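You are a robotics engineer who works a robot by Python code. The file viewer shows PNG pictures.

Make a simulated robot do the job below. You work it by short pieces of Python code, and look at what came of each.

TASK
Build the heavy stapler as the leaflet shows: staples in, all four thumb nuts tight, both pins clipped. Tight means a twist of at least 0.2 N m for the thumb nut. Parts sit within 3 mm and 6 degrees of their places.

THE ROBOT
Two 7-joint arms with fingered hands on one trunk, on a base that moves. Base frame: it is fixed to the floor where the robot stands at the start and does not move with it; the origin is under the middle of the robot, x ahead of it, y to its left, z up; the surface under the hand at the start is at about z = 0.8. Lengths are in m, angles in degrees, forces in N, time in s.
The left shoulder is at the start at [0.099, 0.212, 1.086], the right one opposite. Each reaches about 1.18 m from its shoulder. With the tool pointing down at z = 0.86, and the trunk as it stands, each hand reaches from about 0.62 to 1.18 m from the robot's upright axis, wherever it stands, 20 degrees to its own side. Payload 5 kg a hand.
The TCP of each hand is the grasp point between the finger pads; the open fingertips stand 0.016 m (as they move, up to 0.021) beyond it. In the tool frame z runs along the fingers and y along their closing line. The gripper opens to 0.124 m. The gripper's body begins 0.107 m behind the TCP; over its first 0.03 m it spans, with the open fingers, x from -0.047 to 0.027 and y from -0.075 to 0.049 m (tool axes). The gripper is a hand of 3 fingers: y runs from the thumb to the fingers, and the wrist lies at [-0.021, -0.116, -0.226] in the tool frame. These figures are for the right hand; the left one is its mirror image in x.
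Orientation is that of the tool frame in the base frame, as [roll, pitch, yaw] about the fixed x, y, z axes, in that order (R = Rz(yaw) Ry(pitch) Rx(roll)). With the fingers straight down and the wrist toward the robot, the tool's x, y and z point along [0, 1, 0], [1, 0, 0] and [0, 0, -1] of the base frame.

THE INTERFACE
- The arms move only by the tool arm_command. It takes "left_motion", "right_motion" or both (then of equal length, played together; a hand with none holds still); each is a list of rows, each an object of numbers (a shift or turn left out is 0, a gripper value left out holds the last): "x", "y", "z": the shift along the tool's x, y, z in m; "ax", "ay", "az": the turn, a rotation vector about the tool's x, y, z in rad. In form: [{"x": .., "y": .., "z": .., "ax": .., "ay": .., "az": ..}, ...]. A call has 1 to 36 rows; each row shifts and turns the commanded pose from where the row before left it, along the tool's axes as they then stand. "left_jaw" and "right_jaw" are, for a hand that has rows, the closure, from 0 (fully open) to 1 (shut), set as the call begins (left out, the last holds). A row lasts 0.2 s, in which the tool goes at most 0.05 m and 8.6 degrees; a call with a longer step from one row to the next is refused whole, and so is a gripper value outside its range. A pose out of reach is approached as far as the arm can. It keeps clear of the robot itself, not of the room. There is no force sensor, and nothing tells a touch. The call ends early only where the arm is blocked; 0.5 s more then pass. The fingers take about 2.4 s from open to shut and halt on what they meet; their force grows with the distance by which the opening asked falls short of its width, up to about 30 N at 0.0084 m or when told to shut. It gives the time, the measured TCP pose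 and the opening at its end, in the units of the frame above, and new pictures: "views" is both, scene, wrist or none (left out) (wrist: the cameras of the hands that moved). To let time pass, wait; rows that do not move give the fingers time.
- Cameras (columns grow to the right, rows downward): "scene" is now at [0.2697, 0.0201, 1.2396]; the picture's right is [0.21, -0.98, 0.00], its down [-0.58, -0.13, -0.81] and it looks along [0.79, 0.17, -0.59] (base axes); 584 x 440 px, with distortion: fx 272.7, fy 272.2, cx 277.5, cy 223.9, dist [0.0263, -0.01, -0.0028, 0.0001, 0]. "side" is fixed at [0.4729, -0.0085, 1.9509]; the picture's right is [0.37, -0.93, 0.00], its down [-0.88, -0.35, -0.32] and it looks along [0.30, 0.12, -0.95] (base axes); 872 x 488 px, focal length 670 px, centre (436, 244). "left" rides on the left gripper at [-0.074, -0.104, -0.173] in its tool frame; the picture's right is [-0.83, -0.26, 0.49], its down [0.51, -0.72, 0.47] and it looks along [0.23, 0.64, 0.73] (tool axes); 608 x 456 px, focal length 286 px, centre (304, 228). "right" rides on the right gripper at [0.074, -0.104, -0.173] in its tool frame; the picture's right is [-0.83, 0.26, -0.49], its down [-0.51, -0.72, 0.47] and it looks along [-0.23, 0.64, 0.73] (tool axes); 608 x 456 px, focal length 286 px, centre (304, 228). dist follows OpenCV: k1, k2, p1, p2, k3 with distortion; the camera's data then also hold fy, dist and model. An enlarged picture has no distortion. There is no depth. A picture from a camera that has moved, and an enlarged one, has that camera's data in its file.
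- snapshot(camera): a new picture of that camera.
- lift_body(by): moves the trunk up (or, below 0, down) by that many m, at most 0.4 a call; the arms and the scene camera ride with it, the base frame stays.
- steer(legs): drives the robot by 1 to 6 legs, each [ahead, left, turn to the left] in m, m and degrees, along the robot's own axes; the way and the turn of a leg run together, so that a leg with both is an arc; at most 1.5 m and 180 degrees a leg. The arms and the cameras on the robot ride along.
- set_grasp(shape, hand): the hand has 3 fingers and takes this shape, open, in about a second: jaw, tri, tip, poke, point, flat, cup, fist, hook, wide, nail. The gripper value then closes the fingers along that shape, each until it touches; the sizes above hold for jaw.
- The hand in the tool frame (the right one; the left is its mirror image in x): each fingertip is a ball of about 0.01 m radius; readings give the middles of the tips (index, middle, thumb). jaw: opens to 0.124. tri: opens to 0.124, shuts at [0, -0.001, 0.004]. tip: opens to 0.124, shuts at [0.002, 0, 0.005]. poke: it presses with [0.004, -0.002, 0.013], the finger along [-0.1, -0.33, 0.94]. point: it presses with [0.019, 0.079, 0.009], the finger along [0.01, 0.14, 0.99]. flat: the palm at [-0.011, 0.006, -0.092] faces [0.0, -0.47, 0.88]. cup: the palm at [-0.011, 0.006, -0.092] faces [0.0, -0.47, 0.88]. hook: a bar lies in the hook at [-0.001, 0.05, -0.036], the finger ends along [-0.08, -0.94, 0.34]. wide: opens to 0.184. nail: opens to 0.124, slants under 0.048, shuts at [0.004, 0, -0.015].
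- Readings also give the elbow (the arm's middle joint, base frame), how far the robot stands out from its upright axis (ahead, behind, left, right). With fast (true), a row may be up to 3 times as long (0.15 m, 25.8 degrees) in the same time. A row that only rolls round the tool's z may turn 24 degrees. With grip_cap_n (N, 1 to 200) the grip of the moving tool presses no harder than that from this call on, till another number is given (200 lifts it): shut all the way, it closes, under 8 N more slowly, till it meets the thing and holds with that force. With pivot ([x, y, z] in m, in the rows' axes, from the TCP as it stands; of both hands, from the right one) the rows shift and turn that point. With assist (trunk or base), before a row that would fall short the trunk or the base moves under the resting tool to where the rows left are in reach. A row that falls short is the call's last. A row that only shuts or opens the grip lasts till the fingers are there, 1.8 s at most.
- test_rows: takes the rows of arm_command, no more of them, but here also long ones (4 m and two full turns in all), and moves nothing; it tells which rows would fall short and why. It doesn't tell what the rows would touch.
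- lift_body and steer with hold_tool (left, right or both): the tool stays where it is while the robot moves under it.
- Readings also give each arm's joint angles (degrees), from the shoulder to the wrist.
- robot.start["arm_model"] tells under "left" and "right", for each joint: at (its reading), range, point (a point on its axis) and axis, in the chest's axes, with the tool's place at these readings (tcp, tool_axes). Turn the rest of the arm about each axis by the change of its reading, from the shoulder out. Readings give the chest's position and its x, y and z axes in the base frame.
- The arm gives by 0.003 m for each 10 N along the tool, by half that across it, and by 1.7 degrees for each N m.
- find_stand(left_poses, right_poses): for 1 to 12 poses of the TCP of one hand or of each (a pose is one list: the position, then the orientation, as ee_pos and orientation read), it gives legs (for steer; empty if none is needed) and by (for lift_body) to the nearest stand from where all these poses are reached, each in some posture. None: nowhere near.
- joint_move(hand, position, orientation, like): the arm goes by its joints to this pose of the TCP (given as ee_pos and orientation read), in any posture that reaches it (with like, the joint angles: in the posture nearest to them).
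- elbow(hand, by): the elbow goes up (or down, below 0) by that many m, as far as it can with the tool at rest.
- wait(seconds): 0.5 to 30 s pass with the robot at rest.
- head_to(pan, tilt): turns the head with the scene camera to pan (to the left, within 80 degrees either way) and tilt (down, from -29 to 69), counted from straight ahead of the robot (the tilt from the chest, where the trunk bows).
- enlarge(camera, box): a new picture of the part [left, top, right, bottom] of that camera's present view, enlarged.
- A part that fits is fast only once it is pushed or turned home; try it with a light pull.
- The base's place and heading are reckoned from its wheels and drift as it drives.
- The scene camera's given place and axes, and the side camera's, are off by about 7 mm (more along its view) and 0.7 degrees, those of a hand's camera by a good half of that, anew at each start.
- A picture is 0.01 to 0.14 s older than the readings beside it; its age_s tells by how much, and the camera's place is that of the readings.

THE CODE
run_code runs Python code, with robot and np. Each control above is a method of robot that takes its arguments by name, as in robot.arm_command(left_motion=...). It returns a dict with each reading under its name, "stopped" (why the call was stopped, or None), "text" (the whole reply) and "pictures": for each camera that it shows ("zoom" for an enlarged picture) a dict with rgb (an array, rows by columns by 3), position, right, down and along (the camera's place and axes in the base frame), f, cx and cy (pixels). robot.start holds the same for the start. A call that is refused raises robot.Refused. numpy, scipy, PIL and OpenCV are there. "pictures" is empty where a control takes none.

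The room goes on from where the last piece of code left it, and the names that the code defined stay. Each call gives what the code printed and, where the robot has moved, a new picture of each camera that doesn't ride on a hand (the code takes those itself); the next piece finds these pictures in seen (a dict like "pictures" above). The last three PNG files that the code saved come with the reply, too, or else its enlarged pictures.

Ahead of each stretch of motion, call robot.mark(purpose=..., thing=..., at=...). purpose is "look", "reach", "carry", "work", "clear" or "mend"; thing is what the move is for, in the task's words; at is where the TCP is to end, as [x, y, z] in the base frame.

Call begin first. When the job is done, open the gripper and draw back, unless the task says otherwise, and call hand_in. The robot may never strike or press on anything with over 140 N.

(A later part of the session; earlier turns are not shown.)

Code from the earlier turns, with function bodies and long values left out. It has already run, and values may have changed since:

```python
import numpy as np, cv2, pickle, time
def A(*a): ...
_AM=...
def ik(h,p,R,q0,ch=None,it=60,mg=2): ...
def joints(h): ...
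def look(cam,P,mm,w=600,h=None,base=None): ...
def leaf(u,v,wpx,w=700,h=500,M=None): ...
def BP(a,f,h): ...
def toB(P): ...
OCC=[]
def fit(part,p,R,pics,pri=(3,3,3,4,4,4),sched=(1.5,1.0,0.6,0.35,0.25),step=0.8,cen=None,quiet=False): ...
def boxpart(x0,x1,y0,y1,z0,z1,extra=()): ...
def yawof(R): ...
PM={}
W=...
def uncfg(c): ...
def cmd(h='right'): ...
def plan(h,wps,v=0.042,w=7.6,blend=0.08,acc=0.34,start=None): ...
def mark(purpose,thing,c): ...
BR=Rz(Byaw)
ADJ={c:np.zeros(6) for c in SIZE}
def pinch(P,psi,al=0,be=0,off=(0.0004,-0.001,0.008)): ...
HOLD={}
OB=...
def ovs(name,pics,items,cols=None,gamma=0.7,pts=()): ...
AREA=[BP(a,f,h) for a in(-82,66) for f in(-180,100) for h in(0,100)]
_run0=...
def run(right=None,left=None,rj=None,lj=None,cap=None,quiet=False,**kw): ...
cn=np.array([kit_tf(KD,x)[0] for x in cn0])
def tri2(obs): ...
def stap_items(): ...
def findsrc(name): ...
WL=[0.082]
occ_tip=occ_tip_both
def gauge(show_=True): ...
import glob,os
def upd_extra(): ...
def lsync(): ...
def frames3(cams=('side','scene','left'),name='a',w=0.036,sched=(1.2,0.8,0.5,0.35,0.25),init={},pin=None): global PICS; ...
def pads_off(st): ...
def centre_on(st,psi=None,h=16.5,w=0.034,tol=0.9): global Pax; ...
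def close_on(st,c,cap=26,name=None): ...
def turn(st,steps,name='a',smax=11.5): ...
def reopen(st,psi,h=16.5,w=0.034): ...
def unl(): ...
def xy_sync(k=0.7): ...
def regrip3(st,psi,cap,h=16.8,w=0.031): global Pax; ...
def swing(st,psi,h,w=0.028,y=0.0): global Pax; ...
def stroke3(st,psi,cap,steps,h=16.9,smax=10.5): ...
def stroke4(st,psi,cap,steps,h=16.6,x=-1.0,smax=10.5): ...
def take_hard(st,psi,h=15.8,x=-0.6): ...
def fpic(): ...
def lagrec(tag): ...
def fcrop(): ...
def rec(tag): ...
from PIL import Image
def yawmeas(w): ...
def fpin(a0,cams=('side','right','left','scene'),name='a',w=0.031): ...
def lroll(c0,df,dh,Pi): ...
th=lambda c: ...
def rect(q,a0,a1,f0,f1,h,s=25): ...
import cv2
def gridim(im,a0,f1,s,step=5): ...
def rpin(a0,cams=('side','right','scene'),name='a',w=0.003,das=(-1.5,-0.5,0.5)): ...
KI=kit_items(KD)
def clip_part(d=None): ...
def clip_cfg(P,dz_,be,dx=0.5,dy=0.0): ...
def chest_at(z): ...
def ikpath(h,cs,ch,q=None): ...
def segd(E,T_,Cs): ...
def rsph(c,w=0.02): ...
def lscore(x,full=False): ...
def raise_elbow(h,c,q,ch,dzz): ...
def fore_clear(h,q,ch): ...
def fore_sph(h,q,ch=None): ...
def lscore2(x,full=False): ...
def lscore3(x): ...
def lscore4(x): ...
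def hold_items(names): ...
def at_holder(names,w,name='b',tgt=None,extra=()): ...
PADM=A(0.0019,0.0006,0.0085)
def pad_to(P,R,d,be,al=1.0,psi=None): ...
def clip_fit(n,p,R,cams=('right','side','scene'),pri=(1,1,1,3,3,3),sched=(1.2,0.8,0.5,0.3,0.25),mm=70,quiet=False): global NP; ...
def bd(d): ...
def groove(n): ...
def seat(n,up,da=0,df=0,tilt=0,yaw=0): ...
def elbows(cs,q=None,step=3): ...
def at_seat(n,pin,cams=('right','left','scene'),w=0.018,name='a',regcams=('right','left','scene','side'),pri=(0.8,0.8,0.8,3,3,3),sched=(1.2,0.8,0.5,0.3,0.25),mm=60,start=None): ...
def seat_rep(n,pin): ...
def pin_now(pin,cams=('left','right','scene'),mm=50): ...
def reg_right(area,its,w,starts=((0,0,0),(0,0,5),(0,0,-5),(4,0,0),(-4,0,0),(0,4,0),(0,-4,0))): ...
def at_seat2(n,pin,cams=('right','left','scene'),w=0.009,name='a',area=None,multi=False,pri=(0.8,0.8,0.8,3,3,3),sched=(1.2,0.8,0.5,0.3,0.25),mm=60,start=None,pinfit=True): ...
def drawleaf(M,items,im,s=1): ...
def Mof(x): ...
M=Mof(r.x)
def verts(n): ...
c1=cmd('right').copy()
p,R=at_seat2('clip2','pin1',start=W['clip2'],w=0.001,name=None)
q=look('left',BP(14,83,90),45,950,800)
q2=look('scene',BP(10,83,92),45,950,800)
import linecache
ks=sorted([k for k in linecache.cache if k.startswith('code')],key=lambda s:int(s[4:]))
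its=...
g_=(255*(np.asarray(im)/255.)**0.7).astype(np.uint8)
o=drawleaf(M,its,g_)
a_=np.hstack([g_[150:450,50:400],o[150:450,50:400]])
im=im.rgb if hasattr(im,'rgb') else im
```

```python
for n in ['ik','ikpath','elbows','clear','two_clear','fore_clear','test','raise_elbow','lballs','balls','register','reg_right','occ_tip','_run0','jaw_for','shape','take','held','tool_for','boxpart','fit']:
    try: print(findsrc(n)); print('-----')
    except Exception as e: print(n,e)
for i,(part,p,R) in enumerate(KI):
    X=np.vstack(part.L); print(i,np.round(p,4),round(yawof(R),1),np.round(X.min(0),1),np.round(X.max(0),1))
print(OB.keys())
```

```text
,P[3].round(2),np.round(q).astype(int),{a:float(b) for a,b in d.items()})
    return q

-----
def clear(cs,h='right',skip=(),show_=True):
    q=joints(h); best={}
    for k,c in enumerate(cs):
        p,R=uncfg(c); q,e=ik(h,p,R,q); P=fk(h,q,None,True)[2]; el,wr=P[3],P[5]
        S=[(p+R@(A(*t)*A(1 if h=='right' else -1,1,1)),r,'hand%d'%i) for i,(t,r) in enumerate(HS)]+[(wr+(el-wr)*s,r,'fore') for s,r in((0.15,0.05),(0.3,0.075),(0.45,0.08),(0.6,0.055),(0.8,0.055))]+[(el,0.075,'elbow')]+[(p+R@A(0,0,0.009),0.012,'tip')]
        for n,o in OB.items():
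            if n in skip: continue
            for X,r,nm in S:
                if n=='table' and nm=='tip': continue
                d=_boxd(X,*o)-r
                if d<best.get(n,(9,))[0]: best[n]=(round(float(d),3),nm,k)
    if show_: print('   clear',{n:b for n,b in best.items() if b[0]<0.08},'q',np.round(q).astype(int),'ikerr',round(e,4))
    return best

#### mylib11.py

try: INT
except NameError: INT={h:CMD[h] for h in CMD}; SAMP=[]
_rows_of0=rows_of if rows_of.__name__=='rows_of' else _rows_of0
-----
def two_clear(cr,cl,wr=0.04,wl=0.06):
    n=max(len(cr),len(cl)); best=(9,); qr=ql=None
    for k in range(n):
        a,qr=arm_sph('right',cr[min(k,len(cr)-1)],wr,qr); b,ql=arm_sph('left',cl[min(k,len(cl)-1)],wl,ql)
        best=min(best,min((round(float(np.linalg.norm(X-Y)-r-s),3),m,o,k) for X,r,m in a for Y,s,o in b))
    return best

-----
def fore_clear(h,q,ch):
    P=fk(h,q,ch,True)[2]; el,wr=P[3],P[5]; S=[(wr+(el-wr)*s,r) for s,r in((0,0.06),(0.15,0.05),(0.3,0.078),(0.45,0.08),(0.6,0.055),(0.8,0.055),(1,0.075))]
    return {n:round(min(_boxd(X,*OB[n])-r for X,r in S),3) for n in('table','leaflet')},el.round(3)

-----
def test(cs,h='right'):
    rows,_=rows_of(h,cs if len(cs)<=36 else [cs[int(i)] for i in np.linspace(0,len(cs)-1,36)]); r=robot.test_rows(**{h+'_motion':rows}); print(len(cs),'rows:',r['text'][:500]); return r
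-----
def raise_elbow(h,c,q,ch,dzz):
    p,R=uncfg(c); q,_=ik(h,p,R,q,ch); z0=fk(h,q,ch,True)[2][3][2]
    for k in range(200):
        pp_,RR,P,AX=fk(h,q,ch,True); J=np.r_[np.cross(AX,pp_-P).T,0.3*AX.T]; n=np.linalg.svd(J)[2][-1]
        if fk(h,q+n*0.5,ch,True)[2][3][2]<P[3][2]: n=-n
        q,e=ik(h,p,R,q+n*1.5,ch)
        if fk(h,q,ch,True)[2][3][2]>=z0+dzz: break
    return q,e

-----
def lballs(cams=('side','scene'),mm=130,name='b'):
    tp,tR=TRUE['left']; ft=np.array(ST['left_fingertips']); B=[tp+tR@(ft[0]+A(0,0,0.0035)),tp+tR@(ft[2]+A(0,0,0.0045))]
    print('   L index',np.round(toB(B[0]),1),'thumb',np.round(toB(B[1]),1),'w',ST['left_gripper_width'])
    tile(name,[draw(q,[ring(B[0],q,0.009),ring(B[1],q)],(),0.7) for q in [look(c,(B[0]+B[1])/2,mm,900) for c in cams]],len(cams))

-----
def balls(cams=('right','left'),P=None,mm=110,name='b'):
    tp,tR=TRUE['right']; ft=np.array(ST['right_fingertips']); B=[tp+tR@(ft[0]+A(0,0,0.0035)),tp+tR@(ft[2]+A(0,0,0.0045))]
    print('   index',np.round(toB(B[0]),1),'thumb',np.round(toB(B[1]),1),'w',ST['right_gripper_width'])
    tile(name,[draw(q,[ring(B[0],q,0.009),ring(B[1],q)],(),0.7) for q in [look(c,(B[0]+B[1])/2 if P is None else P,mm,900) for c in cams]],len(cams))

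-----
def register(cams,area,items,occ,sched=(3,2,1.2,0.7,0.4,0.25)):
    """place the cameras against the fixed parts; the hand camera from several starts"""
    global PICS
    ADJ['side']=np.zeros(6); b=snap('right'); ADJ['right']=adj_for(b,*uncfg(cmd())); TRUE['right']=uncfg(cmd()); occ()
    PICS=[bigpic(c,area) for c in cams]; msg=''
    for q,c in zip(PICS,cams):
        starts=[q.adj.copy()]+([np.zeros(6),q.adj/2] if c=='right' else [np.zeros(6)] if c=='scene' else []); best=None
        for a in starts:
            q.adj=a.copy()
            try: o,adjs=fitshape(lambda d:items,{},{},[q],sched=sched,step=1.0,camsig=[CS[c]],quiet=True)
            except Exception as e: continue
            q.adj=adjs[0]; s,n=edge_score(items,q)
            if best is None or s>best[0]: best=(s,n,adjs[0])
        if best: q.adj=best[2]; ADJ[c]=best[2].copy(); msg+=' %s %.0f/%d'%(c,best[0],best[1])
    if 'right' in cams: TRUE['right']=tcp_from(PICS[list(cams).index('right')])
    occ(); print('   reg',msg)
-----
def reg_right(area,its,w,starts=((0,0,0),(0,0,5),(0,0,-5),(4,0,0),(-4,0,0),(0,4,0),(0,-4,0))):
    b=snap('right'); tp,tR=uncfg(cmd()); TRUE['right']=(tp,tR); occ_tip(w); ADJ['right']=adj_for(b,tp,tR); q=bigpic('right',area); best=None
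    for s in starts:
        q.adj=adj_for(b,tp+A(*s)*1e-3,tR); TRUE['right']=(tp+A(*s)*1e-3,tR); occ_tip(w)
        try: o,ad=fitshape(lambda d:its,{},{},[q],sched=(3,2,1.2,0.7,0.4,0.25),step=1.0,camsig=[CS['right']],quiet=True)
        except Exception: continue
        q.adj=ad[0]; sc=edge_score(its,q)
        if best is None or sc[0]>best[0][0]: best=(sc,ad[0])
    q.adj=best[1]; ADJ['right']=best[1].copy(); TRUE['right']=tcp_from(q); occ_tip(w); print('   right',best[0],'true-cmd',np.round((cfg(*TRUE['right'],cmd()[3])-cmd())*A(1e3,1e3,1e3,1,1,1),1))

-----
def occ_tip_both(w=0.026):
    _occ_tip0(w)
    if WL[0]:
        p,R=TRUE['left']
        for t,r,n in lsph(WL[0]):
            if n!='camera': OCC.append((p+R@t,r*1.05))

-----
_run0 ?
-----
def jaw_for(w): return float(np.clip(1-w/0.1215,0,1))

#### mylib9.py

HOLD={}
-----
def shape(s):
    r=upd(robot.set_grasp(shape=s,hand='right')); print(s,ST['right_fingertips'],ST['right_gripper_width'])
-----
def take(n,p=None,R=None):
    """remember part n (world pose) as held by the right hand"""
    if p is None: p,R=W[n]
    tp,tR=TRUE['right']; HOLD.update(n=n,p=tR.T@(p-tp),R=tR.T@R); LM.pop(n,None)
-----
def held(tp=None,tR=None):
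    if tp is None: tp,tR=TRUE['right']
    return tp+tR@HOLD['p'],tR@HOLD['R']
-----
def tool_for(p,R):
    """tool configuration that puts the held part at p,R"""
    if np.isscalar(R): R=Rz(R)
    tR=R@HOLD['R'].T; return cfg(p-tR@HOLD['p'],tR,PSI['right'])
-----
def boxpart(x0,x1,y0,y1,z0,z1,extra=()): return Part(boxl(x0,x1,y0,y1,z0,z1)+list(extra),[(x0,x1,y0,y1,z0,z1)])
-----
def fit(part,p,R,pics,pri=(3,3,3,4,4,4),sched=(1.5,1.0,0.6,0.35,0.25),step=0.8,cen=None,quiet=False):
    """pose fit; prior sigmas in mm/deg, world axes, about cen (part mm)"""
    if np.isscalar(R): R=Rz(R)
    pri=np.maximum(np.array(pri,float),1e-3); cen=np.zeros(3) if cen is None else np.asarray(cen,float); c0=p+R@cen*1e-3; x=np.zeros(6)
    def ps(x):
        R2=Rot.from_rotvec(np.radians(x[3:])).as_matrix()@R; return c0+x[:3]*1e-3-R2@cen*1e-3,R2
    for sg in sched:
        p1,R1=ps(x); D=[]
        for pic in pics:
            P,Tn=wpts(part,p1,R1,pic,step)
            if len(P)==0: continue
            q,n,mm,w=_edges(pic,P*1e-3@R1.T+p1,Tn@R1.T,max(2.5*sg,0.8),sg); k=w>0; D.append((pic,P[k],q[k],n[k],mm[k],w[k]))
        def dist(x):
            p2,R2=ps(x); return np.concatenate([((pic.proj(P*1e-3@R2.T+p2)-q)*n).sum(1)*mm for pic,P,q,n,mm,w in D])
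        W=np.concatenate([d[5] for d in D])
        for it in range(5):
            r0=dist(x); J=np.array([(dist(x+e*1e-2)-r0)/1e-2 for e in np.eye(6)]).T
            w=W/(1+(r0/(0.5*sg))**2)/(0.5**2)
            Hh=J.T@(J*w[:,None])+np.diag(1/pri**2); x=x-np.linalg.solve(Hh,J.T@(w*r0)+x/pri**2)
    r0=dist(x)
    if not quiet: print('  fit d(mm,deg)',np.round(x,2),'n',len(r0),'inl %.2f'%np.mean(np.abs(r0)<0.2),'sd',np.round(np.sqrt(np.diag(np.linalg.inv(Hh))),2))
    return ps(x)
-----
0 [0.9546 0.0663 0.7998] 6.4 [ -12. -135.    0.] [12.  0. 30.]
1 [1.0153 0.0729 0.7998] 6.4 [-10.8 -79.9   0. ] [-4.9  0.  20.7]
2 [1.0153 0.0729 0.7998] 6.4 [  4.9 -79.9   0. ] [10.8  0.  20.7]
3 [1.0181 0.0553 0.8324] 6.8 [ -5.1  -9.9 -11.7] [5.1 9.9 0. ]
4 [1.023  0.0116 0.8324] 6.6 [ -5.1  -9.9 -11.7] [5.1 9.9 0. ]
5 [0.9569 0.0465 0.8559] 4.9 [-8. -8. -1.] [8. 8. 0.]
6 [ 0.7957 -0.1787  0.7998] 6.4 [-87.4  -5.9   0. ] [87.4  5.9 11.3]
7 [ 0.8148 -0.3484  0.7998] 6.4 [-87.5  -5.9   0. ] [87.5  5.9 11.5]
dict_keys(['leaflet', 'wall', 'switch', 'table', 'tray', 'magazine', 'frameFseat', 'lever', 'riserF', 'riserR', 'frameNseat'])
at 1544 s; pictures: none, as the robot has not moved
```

```python
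for n in ['ik','elbows','arm_sph','rows_of','bigpic','ovs','tri2','fitshape']:
    s=findsrc(n); print(s[:1500]); print('-----')
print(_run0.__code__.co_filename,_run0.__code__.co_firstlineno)
src=''.join(linecache.cache[_run0.__code__.co_filename][2][_run0.__code__.co_firstlineno-1:_run0.__code__.co_firstlineno+22]) if _run0.__code__.co_filename in linecache.cache else None; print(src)
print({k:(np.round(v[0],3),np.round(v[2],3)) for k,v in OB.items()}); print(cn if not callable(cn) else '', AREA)
```

```text
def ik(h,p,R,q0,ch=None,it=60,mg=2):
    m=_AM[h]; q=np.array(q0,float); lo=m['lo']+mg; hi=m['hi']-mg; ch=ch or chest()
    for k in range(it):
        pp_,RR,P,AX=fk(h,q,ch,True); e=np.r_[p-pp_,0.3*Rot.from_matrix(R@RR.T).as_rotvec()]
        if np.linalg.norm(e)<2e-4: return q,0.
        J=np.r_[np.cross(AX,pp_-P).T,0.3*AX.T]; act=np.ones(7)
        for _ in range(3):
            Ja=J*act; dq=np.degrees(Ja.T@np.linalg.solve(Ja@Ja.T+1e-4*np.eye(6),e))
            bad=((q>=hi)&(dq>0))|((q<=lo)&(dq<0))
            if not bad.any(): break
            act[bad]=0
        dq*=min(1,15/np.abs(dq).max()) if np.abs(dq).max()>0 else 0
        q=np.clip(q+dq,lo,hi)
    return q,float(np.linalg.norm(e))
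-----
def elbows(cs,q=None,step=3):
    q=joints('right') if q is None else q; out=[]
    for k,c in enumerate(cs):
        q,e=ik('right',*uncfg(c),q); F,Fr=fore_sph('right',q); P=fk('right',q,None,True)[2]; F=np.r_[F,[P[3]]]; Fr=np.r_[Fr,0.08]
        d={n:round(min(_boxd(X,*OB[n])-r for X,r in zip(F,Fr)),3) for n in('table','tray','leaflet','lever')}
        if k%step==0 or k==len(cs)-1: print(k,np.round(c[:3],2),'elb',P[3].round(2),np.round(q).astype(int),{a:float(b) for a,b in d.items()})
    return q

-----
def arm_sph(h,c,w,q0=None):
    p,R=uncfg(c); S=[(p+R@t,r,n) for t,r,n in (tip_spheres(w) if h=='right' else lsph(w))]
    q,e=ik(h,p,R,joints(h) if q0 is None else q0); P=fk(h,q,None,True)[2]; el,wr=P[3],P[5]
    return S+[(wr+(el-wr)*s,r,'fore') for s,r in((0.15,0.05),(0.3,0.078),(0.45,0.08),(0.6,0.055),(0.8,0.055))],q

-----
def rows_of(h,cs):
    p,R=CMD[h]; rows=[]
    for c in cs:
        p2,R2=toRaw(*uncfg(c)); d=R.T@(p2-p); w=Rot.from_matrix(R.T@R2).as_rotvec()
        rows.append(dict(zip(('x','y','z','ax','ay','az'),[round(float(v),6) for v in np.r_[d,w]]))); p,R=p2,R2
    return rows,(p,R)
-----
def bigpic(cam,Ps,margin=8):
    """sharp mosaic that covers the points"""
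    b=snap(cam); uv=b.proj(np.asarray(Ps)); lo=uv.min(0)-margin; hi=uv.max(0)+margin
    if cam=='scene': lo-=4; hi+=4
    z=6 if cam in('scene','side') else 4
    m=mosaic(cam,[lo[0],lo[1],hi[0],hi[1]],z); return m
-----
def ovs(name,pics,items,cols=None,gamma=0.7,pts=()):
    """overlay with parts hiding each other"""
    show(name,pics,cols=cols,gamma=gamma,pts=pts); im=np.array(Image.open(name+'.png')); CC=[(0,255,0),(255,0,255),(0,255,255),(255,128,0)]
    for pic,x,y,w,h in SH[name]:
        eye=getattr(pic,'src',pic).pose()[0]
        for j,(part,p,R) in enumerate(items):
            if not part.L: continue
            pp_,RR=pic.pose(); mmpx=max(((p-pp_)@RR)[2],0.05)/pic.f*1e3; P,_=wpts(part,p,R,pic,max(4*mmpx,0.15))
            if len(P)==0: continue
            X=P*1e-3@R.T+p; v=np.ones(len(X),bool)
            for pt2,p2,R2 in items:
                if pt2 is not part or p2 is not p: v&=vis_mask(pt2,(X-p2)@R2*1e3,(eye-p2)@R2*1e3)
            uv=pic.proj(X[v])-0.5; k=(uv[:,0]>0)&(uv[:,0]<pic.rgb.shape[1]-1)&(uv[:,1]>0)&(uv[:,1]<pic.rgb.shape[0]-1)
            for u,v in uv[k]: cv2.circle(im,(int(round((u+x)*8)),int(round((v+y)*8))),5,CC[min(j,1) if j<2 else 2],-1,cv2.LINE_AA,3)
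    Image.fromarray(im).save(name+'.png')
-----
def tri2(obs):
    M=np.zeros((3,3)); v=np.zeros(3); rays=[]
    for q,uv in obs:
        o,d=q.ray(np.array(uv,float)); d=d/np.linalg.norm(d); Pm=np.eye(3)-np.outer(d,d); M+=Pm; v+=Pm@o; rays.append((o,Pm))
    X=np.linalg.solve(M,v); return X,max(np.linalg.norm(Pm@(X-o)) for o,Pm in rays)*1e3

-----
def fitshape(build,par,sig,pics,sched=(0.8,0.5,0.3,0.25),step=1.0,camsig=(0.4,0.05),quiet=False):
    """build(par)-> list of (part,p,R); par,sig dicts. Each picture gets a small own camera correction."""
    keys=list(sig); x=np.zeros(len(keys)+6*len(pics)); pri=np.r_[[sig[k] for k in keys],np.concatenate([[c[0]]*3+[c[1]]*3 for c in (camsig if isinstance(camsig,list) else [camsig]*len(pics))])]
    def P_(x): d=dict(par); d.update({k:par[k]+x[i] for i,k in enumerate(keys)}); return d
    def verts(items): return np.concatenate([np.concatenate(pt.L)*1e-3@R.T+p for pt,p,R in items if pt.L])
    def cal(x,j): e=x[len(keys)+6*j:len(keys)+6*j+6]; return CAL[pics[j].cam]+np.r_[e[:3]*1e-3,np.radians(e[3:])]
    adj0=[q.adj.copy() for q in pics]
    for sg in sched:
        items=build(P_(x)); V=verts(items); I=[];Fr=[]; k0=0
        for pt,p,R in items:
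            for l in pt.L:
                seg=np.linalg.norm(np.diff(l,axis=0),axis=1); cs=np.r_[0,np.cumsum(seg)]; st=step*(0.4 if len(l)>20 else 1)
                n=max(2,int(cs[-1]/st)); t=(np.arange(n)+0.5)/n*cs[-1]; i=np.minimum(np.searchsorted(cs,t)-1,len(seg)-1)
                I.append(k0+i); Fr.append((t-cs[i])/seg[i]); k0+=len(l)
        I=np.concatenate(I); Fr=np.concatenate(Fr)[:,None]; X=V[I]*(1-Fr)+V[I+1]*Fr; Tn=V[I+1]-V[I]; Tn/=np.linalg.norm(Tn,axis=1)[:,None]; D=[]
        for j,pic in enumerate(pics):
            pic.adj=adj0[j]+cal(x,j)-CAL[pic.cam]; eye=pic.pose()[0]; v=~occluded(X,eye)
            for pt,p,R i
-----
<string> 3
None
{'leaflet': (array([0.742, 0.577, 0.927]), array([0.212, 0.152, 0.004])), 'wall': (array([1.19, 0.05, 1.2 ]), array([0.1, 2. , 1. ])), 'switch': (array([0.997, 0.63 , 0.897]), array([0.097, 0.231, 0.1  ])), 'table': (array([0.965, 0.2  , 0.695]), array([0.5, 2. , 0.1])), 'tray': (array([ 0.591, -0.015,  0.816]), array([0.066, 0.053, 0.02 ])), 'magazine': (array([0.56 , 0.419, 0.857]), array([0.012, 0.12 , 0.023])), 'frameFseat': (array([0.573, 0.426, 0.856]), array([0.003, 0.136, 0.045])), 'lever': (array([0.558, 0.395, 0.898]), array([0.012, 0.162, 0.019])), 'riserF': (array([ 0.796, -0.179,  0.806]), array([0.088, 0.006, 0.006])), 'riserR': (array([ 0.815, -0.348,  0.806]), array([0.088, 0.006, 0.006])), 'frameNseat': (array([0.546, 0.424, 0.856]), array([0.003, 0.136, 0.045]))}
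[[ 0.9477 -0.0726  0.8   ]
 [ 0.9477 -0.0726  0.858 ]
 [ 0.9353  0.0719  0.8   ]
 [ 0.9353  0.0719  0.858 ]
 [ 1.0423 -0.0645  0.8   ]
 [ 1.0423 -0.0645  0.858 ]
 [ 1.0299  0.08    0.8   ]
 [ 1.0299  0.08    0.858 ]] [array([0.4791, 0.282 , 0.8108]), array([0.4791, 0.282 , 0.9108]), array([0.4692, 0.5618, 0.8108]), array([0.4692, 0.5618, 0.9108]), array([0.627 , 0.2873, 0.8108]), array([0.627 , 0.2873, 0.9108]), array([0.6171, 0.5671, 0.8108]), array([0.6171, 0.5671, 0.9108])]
at 1544 s; pictures: none, as the robot has not moved
```

```python
Pb=A(0.87,0.14,0.805); Pc=A(0.62,0.69,0.80)
ovs('a',[look('side',Pb,260,950,700),look('scene',Pb,260,950,700)],[],cols=2)
ovs('b',[look(c,Pc,110,640,640) for c in('left','scene','side')],[],cols=3)
```

```text
at 1544 s; pictures: a.png, b.png
```

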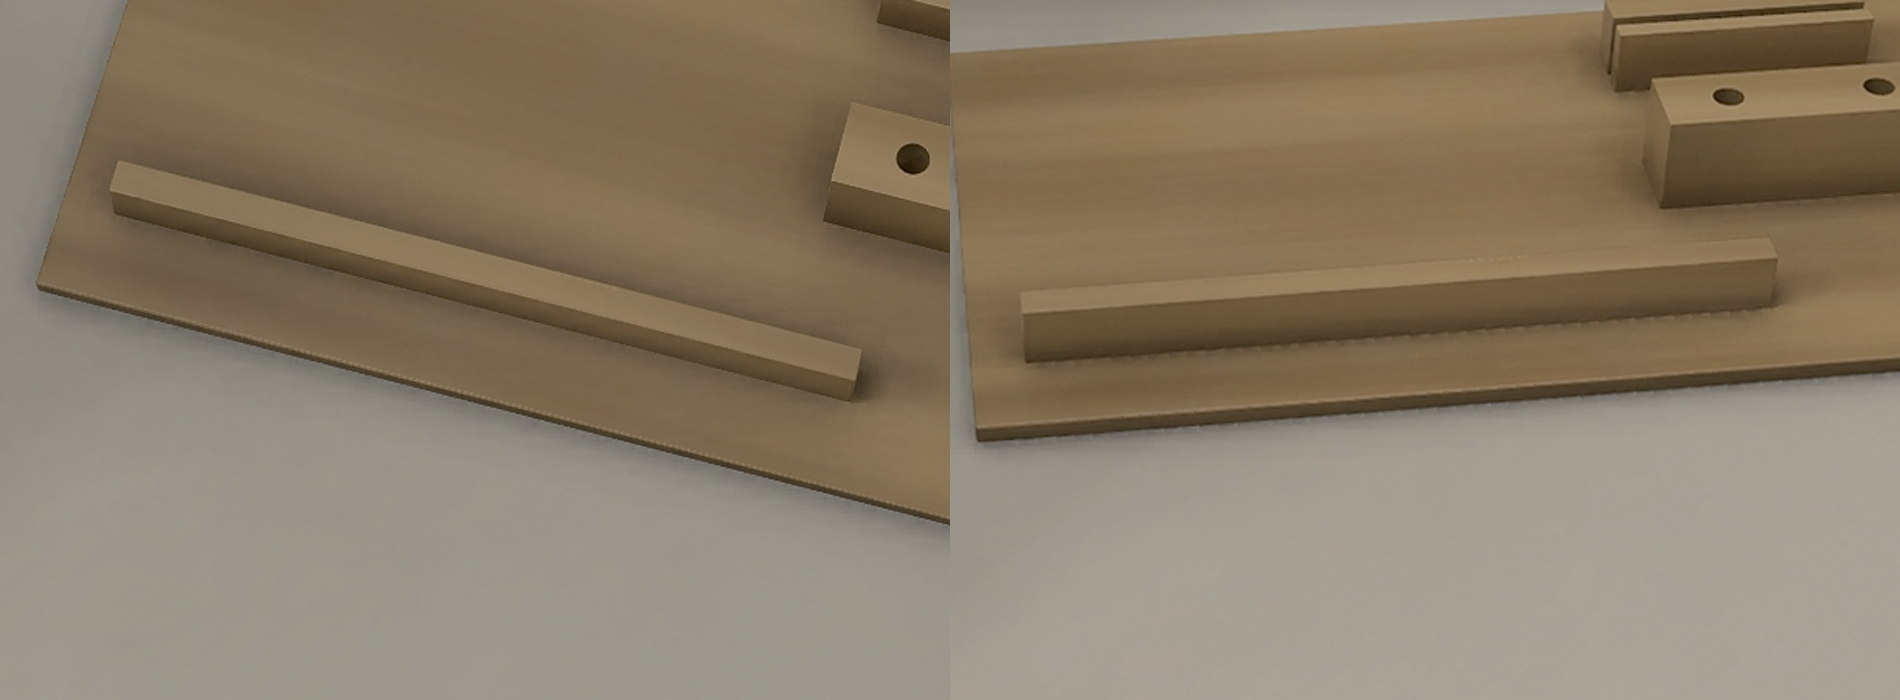

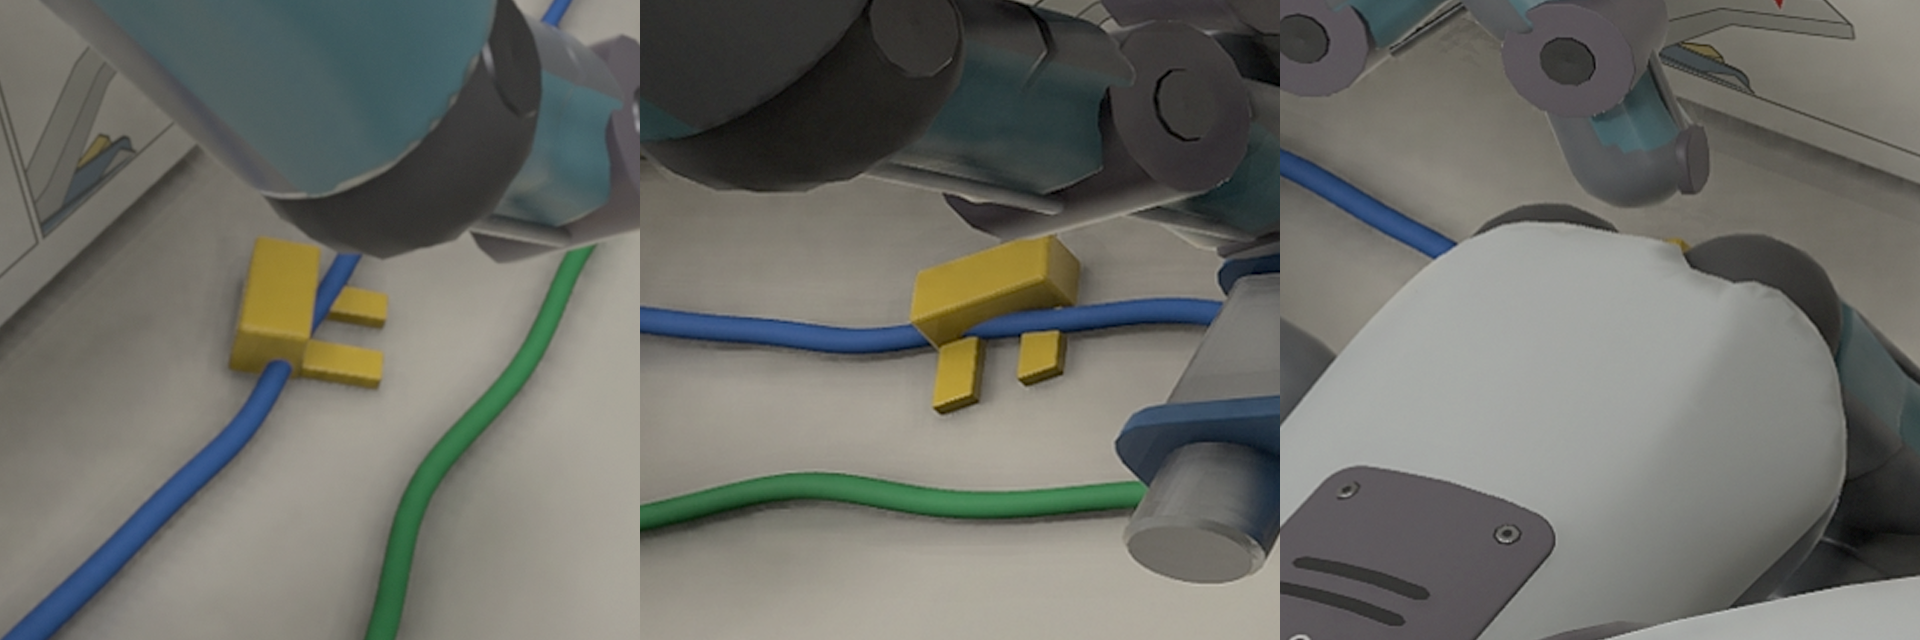

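```python
qs,qc=look('side',Pb,260,950,700),look('scene',Pb,260,950,700)
for a,b in (((110,188),(1023-950,313)),((853,375),(1777-950,258)),((119,161),(1020-950,292)),((861,350),(1771-950,239)),((114,213),(1025-950,361))):
    X,e=tri2([(qs,a),(qc,b)]); print(np.round(X,4),round(e,1))
def flatR(th): # clip on its flush face, head toward azimuth th
    z=A(np.cos(np.radians(th)),np.sin(np.radians(th)),0); x=A(0,0,1); return np.c_[x,np.cross(z,x),z]
ql,qc2=look('left',Pc,110,640,640),look('scene',Pc,110,640,640)
for a,b in (((238,333),(915-640,272)),((256,238),(1049-640,231)),((381,386),(935-640,412))):
    X,e=tri2([(ql,a),(qc2,b)]); print(np.round(X,4),round(e,1))
print(W['clip1'][0], ADJ)
```

```text
[0.8735 0.2494 0.8153] 0.2
[0.8976 0.0409 0.8153] 0.0
[0.8815 0.2503 0.8162] 0.5
[0.9048 0.0414 0.8164] 0.1
[0.8727 0.2494 0.7991] 0.5
[0.6287 0.7022 0.8018] 0.0
[0.6378 0.6846 0.8017] 0.3
[0.6061 0.6891 0.7936] 0.2
[0.5697 0.5486 0.9132] {'scene': array([ 0.0027, -0.0035, -0.    , -0.0049, -0.0042, -0.0015]), 'side': array([0., 0., 0., 0., 0., 0.]), 'left': array([-0.0024, -0.0002, -0.0061, -0.0049, -0.0016, -0.0041]), 'right': array([-0.0004, -0.0021, -0.0027, -0.0028, -0.0006, -0.0007])}
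at 1544 s; pictures: 13553_zoom.png, 13555_zoom.png, 13557_zoom.png
```

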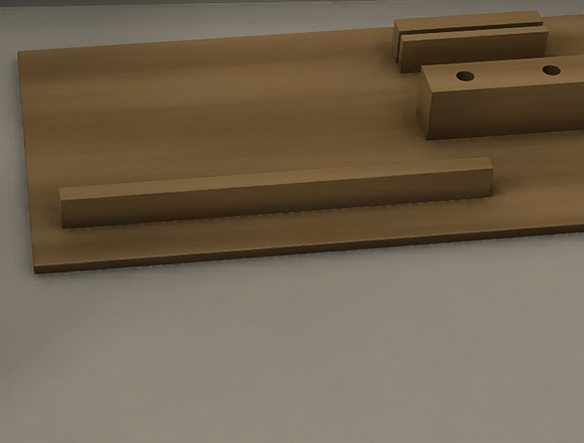

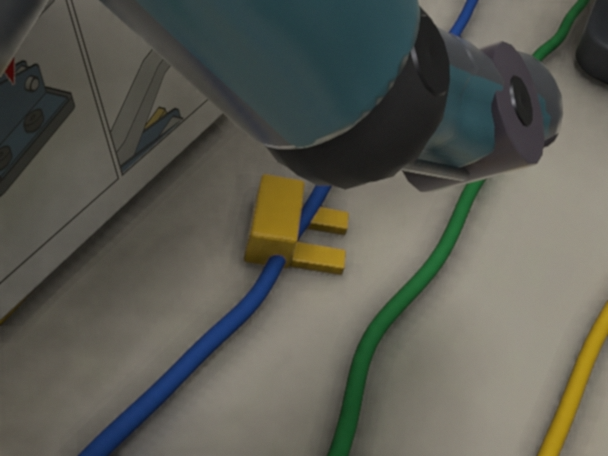

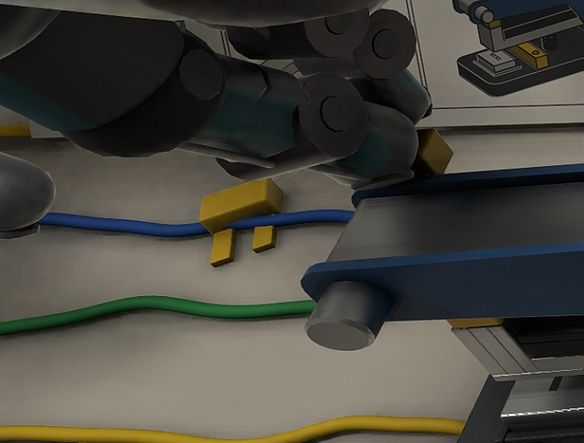

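```python
OCC.clear(); WL[0]=0.056; occ_tip(0.001); WL[0]=0
pc,Rc=fit(PM['clip'],A(0.6333,0.6934,0.7968),flatR(27),[look(c,Pc,70,700) for c in('left','scene')],pri=(2,2,2,2,2,6),cen=(0,0,-8),step=0.4); W['clip1']=(pc,Rc)
print(np.round(pc,4),np.round(Rc,2),np.degrees(np.arctan2(Rc[1,2],Rc[0,2])))
PM['bar']=boxpart(-4,4,-105,105,0,16); pb_,Rb_=fit(PM['bar'],A(0.8894,0.1455,0.7998),6.5,[qs,qc],pri=(2,2,0.3,0.01,0.01,1)); W['bar']=(pb_,Rb_); print(pb_,yawof(Rb_))
ovs('a',[look(c,Pc,70,640,640) for c in('left','scene')]+[look('side',Pb,260,640,640)],[(PM['clip'],pc,Rc),(PM['bar'],pb_,Rb_)],cols=3)
print(_AM['right']['lo'],_AM['right']['hi']); print(_AM['left']['lo'],_AM['left']['hi']); print(joints('right'),joints('left'))
def margin(h,q): m=_AM[h]; return round(float(np.minimum(q-m['lo'],m['hi']-q).min()))
def family(h,c,n=30,seed=0,show_=4):
    rng=np.random.default_rng(seed); m=_AM[h]; out=[]
    for k in range(n):
        q,e=ik(h,*uncfg(c),np.clip(joints(h)+rng.normal(0,35,7),m['lo']+3,m['hi']-3))
        if e<1e-3:
            fc,el=fore_clear(h,q,None); out.append((margin(h,q),np.round(q).astype(int),{k:float(v) for k,v in fc.items()},el))
    out.sort(key=lambda t:-t[0]); print(h,np.round(c,3),len(out))
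    for o in out[:show_]: print('    ',*o)
    return out
for ps in (6,30):
    family('right',pinch(A(0.893,0.11,0.823),ps,0,-55,off=PADM)); family('left',pinch(A(0.893,0.11,0.823),ps,0,0))
family('left',pinch(A(0.628,0.691,0.80),-63,0,0))
family('right',pad_to(*seat('pin2',5),(2,0,-3),35,al=0,psi=93));
```

```text
fit d(mm,deg) [ 0.18 -0.47  0.41 -0.56  0.47  0.23] n 965 inl 0.75 sd [0.04 0.05 0.07 0.29 0.33 0.22]
[0.6335 0.693  0.7971] [[ 0.01  0.46  0.89]
 [ 0.01 -0.89  0.46]
 [ 1.    0.   -0.01]] 27.227365636985816
  fit d(mm,deg) [-1.52 -0.99  0.72 -0.    0.    0.07] n 1100 inl 0.62 sd [0.06 0.08 0.07 0.01 0.01 0.03]
[0.8879 0.1445 0.8005] 6.567966913459769
[ -66.  -23. -147.    2. -164. -115. -172.] [170. 147. 147. 144. 164. 115. 172.]
[ -66.  -23. -147.    2. -164. -115. -172.] [170. 147. 147. 144. 164. 115. 172.]
[132.3 -10.7 -93.9 104.5  57.7 -99.7 110.5] [ 45.4  53.3  10.2  83.1 130.2 -98.8 -25. ]
right [  0.892   0.116   0.829   6.      0.    -55.   ] 30
     22 [ 134   11 -123   88   47  -93   59] {'table': 0.122, 'leaflet': 0.032} [ 0.595 -0.076  1.192]
     21 [ 133   12 -121   88   46  -94   58] {'table': 0.122, 'leaflet': 0.032} [ 0.595 -0.081  1.183]
     21 [ 134   11 -122   88   46  -94   59] {'table': 0.122, 'leaflet': 0.032} [ 0.595 -0.079  1.185]
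     20 [ 132   12 -120   88   45  -95   57] {'table': 0.122, 'leaflet': 0.032} [ 0.595 -0.086  1.174]
left [0.894 0.11  0.831 6.    0.    0.   ] 25
     27 [107  16 -74  87  38 -88  71] {'table': 0.124, 'leaflet': 0.044} [0.576 0.509 0.993]
     24 [101  14 -66  87  31 -91  66] {'table': 0.082, 'leaflet': 0.043} [0.565 0.494 0.952]
     24 [101  14 -67  87  32 -91  66] {'table': 0.085, 'leaflet': 0.043} [0.566 0.495 0.955]
     24 [102  15 -68  87  33 -91  67] {'table': 0.091, 'leaflet': 0.043} [0.567 0.497 0.96 ]
right [  0.89    0.115   0.829  30.      0.    -55.   ] 30
     32 [ 129   24 -114  102   27  -83   45] {'table': 0.122, 'leaflet': 0.11} [ 0.573 -0.181  1.147]
     31 [ 126   25 -111  102   25  -84   42] {'table': 0.122, 'leaflet': 0.11} [ 0.57  -0.189  1.127]
     31 [ 130   24 -116  102   28  -82   46] {'table': 0.122, 'leaflet': 0.11} [ 0.574 -0.177  1.158]
     30 [ 124   26 -108  102   23  -85   40] {'table': 0.122, 'leaflet': 0.11} [ 0.569 -0.193  1.114]
left [ 0.894  0.11   0.831 30.     0.     0.   ] 25
     14 [ 109   11  -76   82   36 -101   91] {'table': 0.135, 'leaflet': 0.072} [0.586 0.464 1.005]
     13 [ 108   11  -76   82   35 -102   91] {'table': 0.131, 'leaflet': 0.072} [0.585 0.463 1.001]
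     11 [ 105   10  -71   82   30 -104   88] {'table': 0.107, 'leaflet': 0.073} [0.579 0.456 0.976]
     10 [ 102    9  -67   82   27 -105   85] {'table': 0.09, 'leaflet': 0.074} [0.574 0.449 0.959]
left [  0.628   0.69    0.808 -63.      0.      0.   ] 29
     39 [ 36  85  -9 105 114 -61 -57] {'table': 0.174, 'leaflet': 0.11} [0.162 0.886 1.078]
     39 [ 33  83  -4 105 112 -64 -56] {'table': 0.169, 'leaflet': 0.111} [0.16  0.884 1.061]
     39 [ 56  88 -32 105 117 -58 -58] {'table': 0.179, 'leaflet': 0.111} [0.165 0.887 1.103]
     39 [ 44  88 -19 105 116 -59 -58] {'table': 0.179, 'leaflet': 0.111} [0.164 0.887 1.095]
right [ 0.6    0.313  0.875 93.     0.    35.   ] 29
     42 [109  26 -79  96 121 -73 -18] {'table': 0.146, 'leaflet': 0.111} [ 0.556 -0.191  1.015]
     42 [110  26 -80  96 122 -72 -18] {'table': 0.15, 'leaflet': 0.111} [ 0.557 -0.192  1.02 ]
     40 [112  26 -83  96 124 -71 -19] {'table': 0.166, 'leaflet': 0.111} [ 0.559 -0.194  1.035]
     39 [113  26 -84  96 125 -70 -20] {'table': 0.171, 'leaflet': 0.111} [ 0.56  -0.195  1.042]
at 1544 s; pictures: a.png
```

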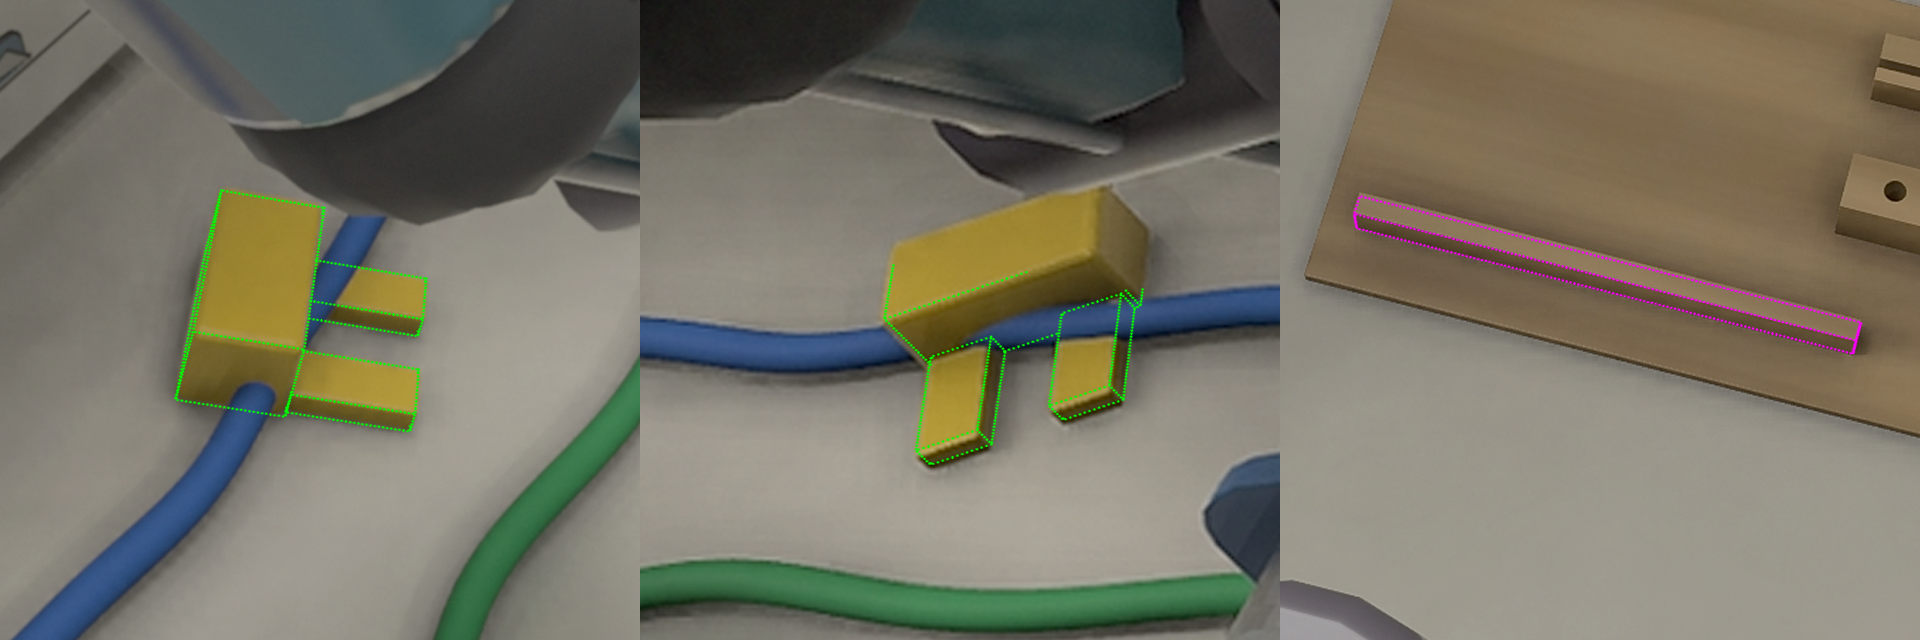

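```python
import re
ks=sorted([k for k in linecache.cache if k.startswith('code')],key=lambda s:int(s[4:]))
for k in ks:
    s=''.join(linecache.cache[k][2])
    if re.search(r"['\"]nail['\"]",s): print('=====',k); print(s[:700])
print(findsrc('upd')); print(findsrc('resync')); print(findsrc('cmd')); print(findsrc('now')); print(findsrc('lscore2')); print(findsrc('adj_for')); print(findsrc('tcp_from'))
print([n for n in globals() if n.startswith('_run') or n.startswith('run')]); 
import glob
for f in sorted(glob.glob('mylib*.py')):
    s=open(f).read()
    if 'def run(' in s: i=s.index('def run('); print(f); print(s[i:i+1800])
```

```text
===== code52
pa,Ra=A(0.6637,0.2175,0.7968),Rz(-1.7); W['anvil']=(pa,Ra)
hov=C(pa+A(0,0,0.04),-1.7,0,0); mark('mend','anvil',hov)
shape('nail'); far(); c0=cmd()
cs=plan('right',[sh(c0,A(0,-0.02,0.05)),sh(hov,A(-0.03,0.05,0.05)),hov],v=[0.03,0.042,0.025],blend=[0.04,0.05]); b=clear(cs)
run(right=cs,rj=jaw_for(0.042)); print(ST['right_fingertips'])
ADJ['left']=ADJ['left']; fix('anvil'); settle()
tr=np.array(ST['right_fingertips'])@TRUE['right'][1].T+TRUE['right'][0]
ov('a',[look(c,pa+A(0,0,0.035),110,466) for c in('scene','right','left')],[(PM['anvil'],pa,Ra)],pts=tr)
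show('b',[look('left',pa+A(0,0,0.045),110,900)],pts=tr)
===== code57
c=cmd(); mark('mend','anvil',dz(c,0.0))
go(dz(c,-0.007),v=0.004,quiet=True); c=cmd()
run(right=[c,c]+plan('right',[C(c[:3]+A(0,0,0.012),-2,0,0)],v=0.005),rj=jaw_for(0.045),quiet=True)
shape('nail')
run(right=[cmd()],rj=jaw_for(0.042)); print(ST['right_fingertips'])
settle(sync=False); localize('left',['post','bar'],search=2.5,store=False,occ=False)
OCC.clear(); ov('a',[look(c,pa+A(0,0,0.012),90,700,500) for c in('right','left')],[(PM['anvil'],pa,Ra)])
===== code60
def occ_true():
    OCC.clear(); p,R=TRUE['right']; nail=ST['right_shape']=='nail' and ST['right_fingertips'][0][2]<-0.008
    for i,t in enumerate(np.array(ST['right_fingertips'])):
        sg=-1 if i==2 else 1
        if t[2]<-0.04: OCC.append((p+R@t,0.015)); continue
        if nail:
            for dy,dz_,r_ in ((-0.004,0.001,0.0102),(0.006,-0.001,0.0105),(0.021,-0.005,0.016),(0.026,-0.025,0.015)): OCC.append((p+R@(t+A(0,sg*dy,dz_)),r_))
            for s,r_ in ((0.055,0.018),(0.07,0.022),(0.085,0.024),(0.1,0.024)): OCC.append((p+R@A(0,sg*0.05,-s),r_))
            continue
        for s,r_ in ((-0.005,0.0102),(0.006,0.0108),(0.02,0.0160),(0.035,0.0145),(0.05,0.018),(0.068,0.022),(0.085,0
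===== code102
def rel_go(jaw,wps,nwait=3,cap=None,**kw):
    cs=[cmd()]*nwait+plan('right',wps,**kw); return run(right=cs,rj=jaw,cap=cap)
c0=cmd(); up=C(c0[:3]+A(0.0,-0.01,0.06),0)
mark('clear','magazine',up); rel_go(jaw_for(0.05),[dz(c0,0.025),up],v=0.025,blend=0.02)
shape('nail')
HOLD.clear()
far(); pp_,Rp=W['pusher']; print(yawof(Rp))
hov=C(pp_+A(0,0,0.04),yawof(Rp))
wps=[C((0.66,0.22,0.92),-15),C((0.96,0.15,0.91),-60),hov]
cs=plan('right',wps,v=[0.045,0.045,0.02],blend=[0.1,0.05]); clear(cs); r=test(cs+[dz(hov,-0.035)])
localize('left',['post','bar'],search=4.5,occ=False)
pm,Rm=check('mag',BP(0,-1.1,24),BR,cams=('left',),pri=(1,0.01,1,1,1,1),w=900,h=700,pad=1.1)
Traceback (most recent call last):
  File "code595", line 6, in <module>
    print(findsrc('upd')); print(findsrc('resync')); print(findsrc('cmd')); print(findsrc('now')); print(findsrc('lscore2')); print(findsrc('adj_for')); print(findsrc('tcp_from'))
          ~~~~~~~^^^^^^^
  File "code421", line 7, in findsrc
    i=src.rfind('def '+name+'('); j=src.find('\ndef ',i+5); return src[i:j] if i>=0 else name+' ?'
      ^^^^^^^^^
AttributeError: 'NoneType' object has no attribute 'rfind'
at 1544 s; pictures: none, as the robot has not moved
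```

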